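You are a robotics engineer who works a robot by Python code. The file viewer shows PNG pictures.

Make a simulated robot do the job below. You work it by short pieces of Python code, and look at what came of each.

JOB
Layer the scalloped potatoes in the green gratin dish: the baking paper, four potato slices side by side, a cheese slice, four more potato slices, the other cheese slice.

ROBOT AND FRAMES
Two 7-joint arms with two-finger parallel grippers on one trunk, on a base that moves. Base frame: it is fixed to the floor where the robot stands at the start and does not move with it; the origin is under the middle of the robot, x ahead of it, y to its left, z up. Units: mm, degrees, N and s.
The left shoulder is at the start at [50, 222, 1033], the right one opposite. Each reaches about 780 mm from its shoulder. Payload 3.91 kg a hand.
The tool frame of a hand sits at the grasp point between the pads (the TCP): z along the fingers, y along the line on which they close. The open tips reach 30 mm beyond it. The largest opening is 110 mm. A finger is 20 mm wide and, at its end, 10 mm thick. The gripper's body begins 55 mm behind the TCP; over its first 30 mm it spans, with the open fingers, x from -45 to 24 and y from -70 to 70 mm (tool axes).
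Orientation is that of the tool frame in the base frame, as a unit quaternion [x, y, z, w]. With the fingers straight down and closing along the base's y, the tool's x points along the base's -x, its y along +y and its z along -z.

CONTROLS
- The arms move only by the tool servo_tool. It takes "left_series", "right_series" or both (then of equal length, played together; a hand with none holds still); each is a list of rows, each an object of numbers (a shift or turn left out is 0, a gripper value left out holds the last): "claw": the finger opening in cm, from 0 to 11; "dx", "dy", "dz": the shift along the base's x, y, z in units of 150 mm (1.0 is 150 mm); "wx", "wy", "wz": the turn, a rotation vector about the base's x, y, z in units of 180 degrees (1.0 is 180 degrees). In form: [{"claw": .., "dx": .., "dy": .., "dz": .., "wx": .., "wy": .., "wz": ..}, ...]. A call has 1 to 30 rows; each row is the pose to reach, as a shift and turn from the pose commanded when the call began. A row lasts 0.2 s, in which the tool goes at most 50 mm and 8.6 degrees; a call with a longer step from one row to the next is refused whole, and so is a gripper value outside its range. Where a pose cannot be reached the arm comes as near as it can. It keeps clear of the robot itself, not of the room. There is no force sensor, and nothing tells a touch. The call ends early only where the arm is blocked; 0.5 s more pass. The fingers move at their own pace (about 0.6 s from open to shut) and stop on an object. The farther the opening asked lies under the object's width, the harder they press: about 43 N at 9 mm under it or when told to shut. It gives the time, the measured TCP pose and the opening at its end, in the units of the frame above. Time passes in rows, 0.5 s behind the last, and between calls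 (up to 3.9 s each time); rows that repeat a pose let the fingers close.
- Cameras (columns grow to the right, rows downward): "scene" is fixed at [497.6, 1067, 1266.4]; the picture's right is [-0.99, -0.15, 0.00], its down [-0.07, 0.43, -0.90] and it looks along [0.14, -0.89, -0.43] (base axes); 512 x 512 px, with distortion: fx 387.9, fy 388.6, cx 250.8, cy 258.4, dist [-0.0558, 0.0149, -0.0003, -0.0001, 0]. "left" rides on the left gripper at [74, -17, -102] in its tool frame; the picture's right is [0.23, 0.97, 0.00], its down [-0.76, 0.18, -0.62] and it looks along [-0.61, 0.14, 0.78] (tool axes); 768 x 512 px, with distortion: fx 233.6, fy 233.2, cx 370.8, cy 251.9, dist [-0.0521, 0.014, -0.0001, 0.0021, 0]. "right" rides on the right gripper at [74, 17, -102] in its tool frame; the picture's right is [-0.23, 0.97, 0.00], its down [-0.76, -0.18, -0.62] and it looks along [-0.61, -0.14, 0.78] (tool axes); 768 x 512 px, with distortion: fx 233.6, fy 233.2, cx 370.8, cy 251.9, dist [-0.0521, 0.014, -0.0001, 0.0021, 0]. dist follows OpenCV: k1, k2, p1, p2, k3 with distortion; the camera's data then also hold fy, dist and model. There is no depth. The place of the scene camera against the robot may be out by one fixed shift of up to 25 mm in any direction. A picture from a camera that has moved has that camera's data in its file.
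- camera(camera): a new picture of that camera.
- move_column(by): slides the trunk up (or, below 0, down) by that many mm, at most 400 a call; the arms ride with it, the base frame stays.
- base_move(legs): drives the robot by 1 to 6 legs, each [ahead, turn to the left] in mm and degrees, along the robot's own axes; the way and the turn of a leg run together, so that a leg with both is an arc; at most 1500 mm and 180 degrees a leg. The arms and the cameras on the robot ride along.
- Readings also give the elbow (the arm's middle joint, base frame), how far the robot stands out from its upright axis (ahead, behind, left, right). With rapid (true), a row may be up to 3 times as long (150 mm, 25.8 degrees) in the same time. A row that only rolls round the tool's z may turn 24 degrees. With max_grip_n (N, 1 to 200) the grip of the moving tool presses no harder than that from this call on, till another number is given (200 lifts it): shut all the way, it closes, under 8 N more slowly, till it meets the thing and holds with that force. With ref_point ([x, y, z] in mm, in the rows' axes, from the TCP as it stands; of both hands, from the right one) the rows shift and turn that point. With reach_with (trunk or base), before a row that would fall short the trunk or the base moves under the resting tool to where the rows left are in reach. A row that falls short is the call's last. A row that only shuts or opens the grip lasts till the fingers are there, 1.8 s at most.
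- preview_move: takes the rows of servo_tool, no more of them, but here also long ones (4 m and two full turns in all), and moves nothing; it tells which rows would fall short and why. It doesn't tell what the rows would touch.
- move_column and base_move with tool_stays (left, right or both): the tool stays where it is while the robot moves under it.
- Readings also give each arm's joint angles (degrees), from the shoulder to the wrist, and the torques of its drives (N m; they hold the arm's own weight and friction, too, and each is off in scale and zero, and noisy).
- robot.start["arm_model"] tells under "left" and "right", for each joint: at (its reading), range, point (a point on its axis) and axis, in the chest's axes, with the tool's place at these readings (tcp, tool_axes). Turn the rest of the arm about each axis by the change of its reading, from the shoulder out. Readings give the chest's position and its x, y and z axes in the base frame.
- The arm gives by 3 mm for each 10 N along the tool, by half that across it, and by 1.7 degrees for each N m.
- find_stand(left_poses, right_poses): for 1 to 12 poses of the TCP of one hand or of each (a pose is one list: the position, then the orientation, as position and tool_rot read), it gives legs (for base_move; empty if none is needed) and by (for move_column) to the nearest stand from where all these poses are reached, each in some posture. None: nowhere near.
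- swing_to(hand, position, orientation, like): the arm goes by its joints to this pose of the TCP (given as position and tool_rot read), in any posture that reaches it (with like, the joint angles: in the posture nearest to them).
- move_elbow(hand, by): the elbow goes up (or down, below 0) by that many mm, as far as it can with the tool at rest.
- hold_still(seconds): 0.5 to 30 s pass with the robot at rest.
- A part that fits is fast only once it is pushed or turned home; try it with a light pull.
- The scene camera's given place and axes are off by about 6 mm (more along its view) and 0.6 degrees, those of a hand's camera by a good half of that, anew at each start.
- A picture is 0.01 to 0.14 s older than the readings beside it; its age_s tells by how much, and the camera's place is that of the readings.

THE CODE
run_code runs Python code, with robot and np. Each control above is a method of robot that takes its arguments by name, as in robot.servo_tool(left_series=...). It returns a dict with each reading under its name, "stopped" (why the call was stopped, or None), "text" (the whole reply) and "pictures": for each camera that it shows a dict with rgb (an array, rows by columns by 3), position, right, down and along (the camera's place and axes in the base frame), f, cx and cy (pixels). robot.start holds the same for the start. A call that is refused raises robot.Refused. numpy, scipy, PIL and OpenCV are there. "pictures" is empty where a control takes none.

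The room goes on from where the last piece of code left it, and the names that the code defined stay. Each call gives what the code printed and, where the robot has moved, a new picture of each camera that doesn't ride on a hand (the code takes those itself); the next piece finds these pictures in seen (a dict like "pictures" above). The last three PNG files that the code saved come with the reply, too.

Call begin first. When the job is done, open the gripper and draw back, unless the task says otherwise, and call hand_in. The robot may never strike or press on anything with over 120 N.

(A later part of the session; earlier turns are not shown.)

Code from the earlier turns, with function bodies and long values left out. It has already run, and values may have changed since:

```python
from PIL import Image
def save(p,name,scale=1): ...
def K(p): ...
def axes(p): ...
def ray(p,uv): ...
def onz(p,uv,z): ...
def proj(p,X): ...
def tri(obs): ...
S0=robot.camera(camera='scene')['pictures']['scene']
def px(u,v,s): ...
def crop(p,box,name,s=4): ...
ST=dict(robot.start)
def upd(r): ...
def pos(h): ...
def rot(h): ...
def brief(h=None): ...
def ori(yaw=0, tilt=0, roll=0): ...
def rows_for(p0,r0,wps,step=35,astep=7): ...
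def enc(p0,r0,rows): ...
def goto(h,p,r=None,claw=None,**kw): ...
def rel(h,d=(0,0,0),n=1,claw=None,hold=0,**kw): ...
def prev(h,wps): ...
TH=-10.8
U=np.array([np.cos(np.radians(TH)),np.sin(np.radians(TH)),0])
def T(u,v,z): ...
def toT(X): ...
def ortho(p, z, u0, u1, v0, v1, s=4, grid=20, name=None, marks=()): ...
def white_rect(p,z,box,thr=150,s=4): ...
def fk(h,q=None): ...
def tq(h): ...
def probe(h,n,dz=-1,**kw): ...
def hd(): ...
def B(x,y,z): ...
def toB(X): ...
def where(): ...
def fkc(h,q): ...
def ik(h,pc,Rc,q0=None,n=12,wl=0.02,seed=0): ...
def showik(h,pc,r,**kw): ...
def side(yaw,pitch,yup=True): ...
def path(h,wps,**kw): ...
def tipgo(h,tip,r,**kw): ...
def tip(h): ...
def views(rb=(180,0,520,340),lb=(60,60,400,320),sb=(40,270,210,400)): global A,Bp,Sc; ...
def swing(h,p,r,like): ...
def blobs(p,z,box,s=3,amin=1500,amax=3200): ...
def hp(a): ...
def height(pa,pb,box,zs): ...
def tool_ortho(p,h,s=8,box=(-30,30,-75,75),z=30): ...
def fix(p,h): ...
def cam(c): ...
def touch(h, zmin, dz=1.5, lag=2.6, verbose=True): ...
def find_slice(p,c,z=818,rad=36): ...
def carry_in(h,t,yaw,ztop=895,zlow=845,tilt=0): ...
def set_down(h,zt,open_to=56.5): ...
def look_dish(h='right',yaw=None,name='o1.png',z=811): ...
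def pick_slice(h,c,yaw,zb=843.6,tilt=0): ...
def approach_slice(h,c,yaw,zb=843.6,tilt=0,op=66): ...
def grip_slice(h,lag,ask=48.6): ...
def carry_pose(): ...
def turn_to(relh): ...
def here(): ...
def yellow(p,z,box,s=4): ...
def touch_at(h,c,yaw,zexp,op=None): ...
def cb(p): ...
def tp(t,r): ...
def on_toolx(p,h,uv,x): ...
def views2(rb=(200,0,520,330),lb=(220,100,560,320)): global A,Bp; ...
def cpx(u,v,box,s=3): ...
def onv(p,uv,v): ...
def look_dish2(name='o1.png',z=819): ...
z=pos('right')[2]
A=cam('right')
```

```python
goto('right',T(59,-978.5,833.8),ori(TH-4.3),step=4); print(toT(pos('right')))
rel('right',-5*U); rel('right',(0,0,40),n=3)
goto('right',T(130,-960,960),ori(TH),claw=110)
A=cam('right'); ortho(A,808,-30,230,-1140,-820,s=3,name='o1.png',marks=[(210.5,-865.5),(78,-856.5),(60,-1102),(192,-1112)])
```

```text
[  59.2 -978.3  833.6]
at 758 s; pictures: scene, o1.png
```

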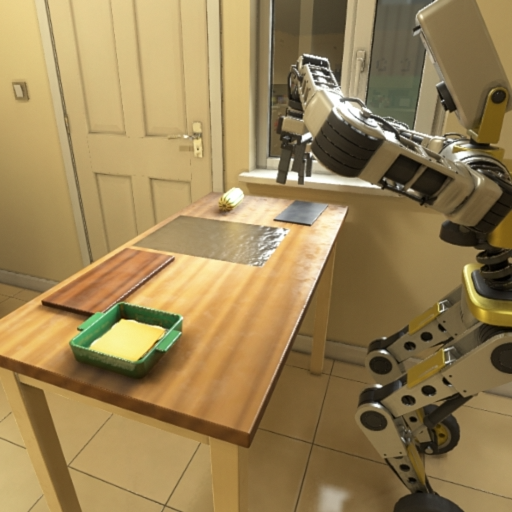

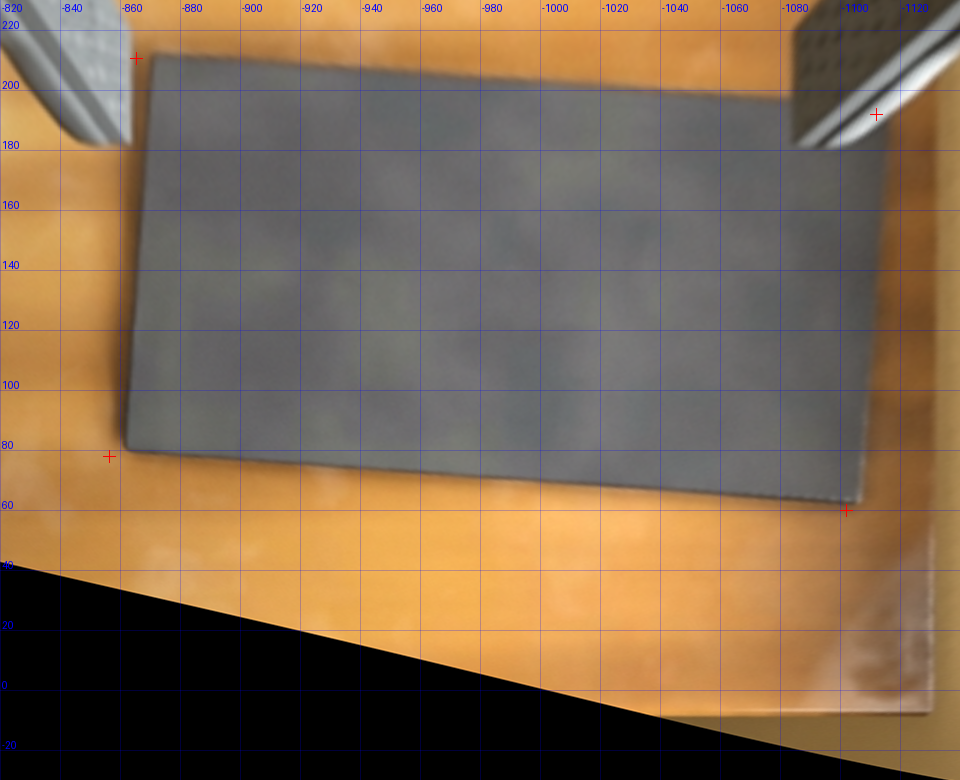

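```python
goto('right',B(330,-170,1060),ori(hd(),5),claw=110)
goto('left',B(330,150,1080),ori(hd(),5),claw=110)
upd(robot.hold_still(seconds=5)); brief(); where()
Sc=cam('scene')
box=(20,170,370,420)
a=Image.fromarray(S0['rgb']).crop(box).resize((875,625),Image.BICUBIC);b=Image.fromarray(Sc['rgb']).crop(box).resize((875,625),Image.BICUBIC)
im=Image.new('RGB',(875,1250));im.paste(a,(0,0));im.paste(b,(0,625));im.save('cmp.png')
crop(Sc,(55,290,195,390),'s.png',7)
```

```text
left [ 438.8  229.3 1081.8] w 109.8 z [0.086, -0.018, -0.996] y [0.221, 0.975, 0.002] q [121.2, 44.3, -81.1, 116.6, 119.6, -104.8, 77.3] el [412.1, 508.9, 1183.7]
right [ 366.4  -82.5 1061.8] w 109.8 z [0.088, -0.018, -0.996] y [0.219, 0.976, 0.002] q [116.7, 49.1, -79.0, 120.7, 116.9, -105.2, 76.8] el [221.6, -319.6, 1159.9]
base [81.2, 155.4, -12.6] chest [85.1, 152.3, 1062.6] stopped None t 767.1
robot T [-367.2 -609.2] rel heading -1.8 out [367.0, 293.0, 478.0, 498.0] stopped None chest 1062.6
at 767 s; pictures: scene, cmp.png, s.png
```

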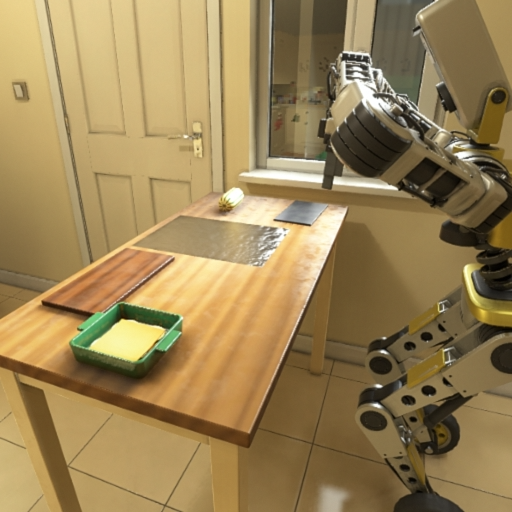

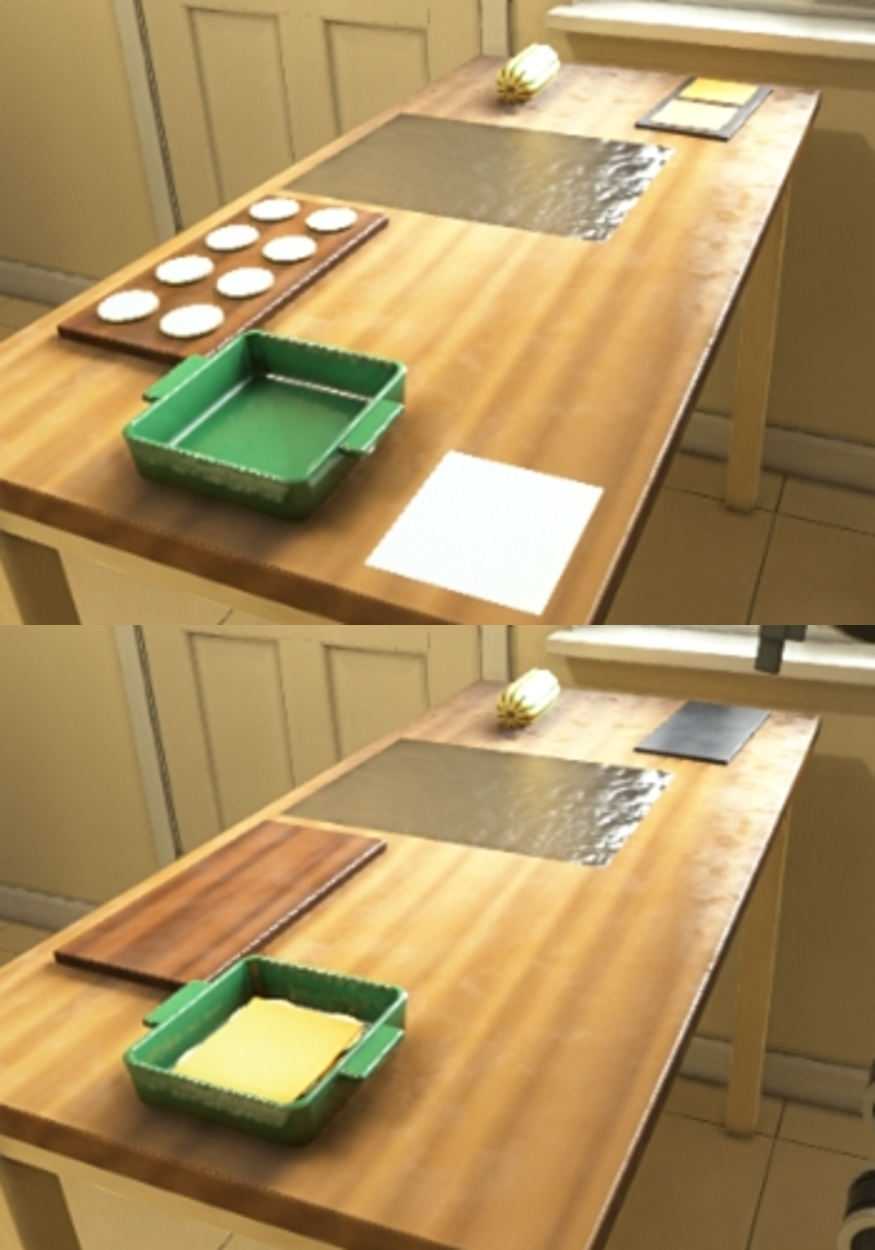

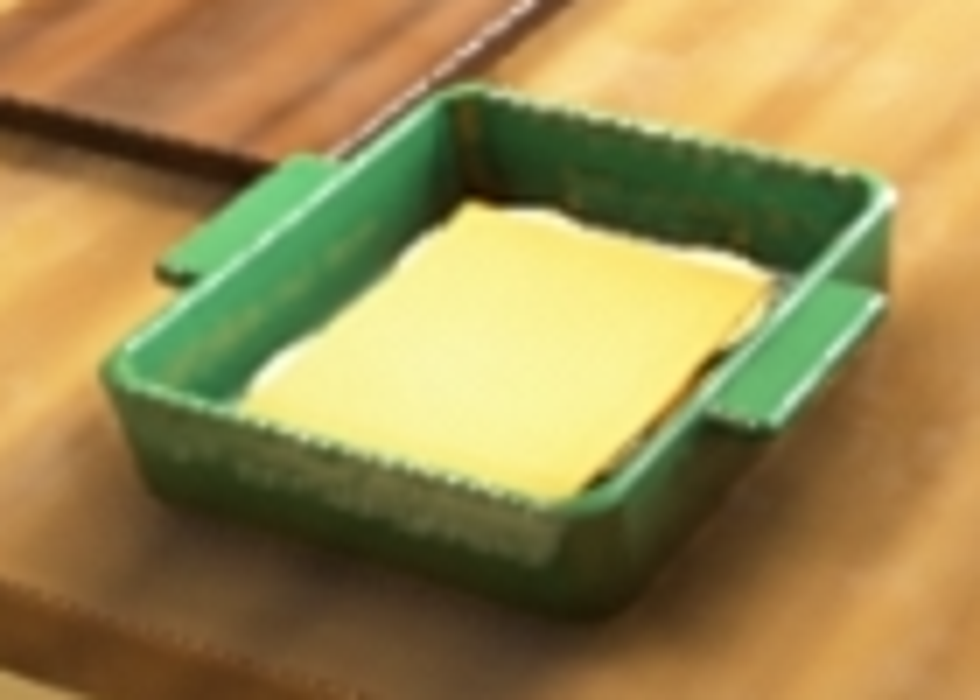

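Request:
hand_in()

```text
Handed in.
```

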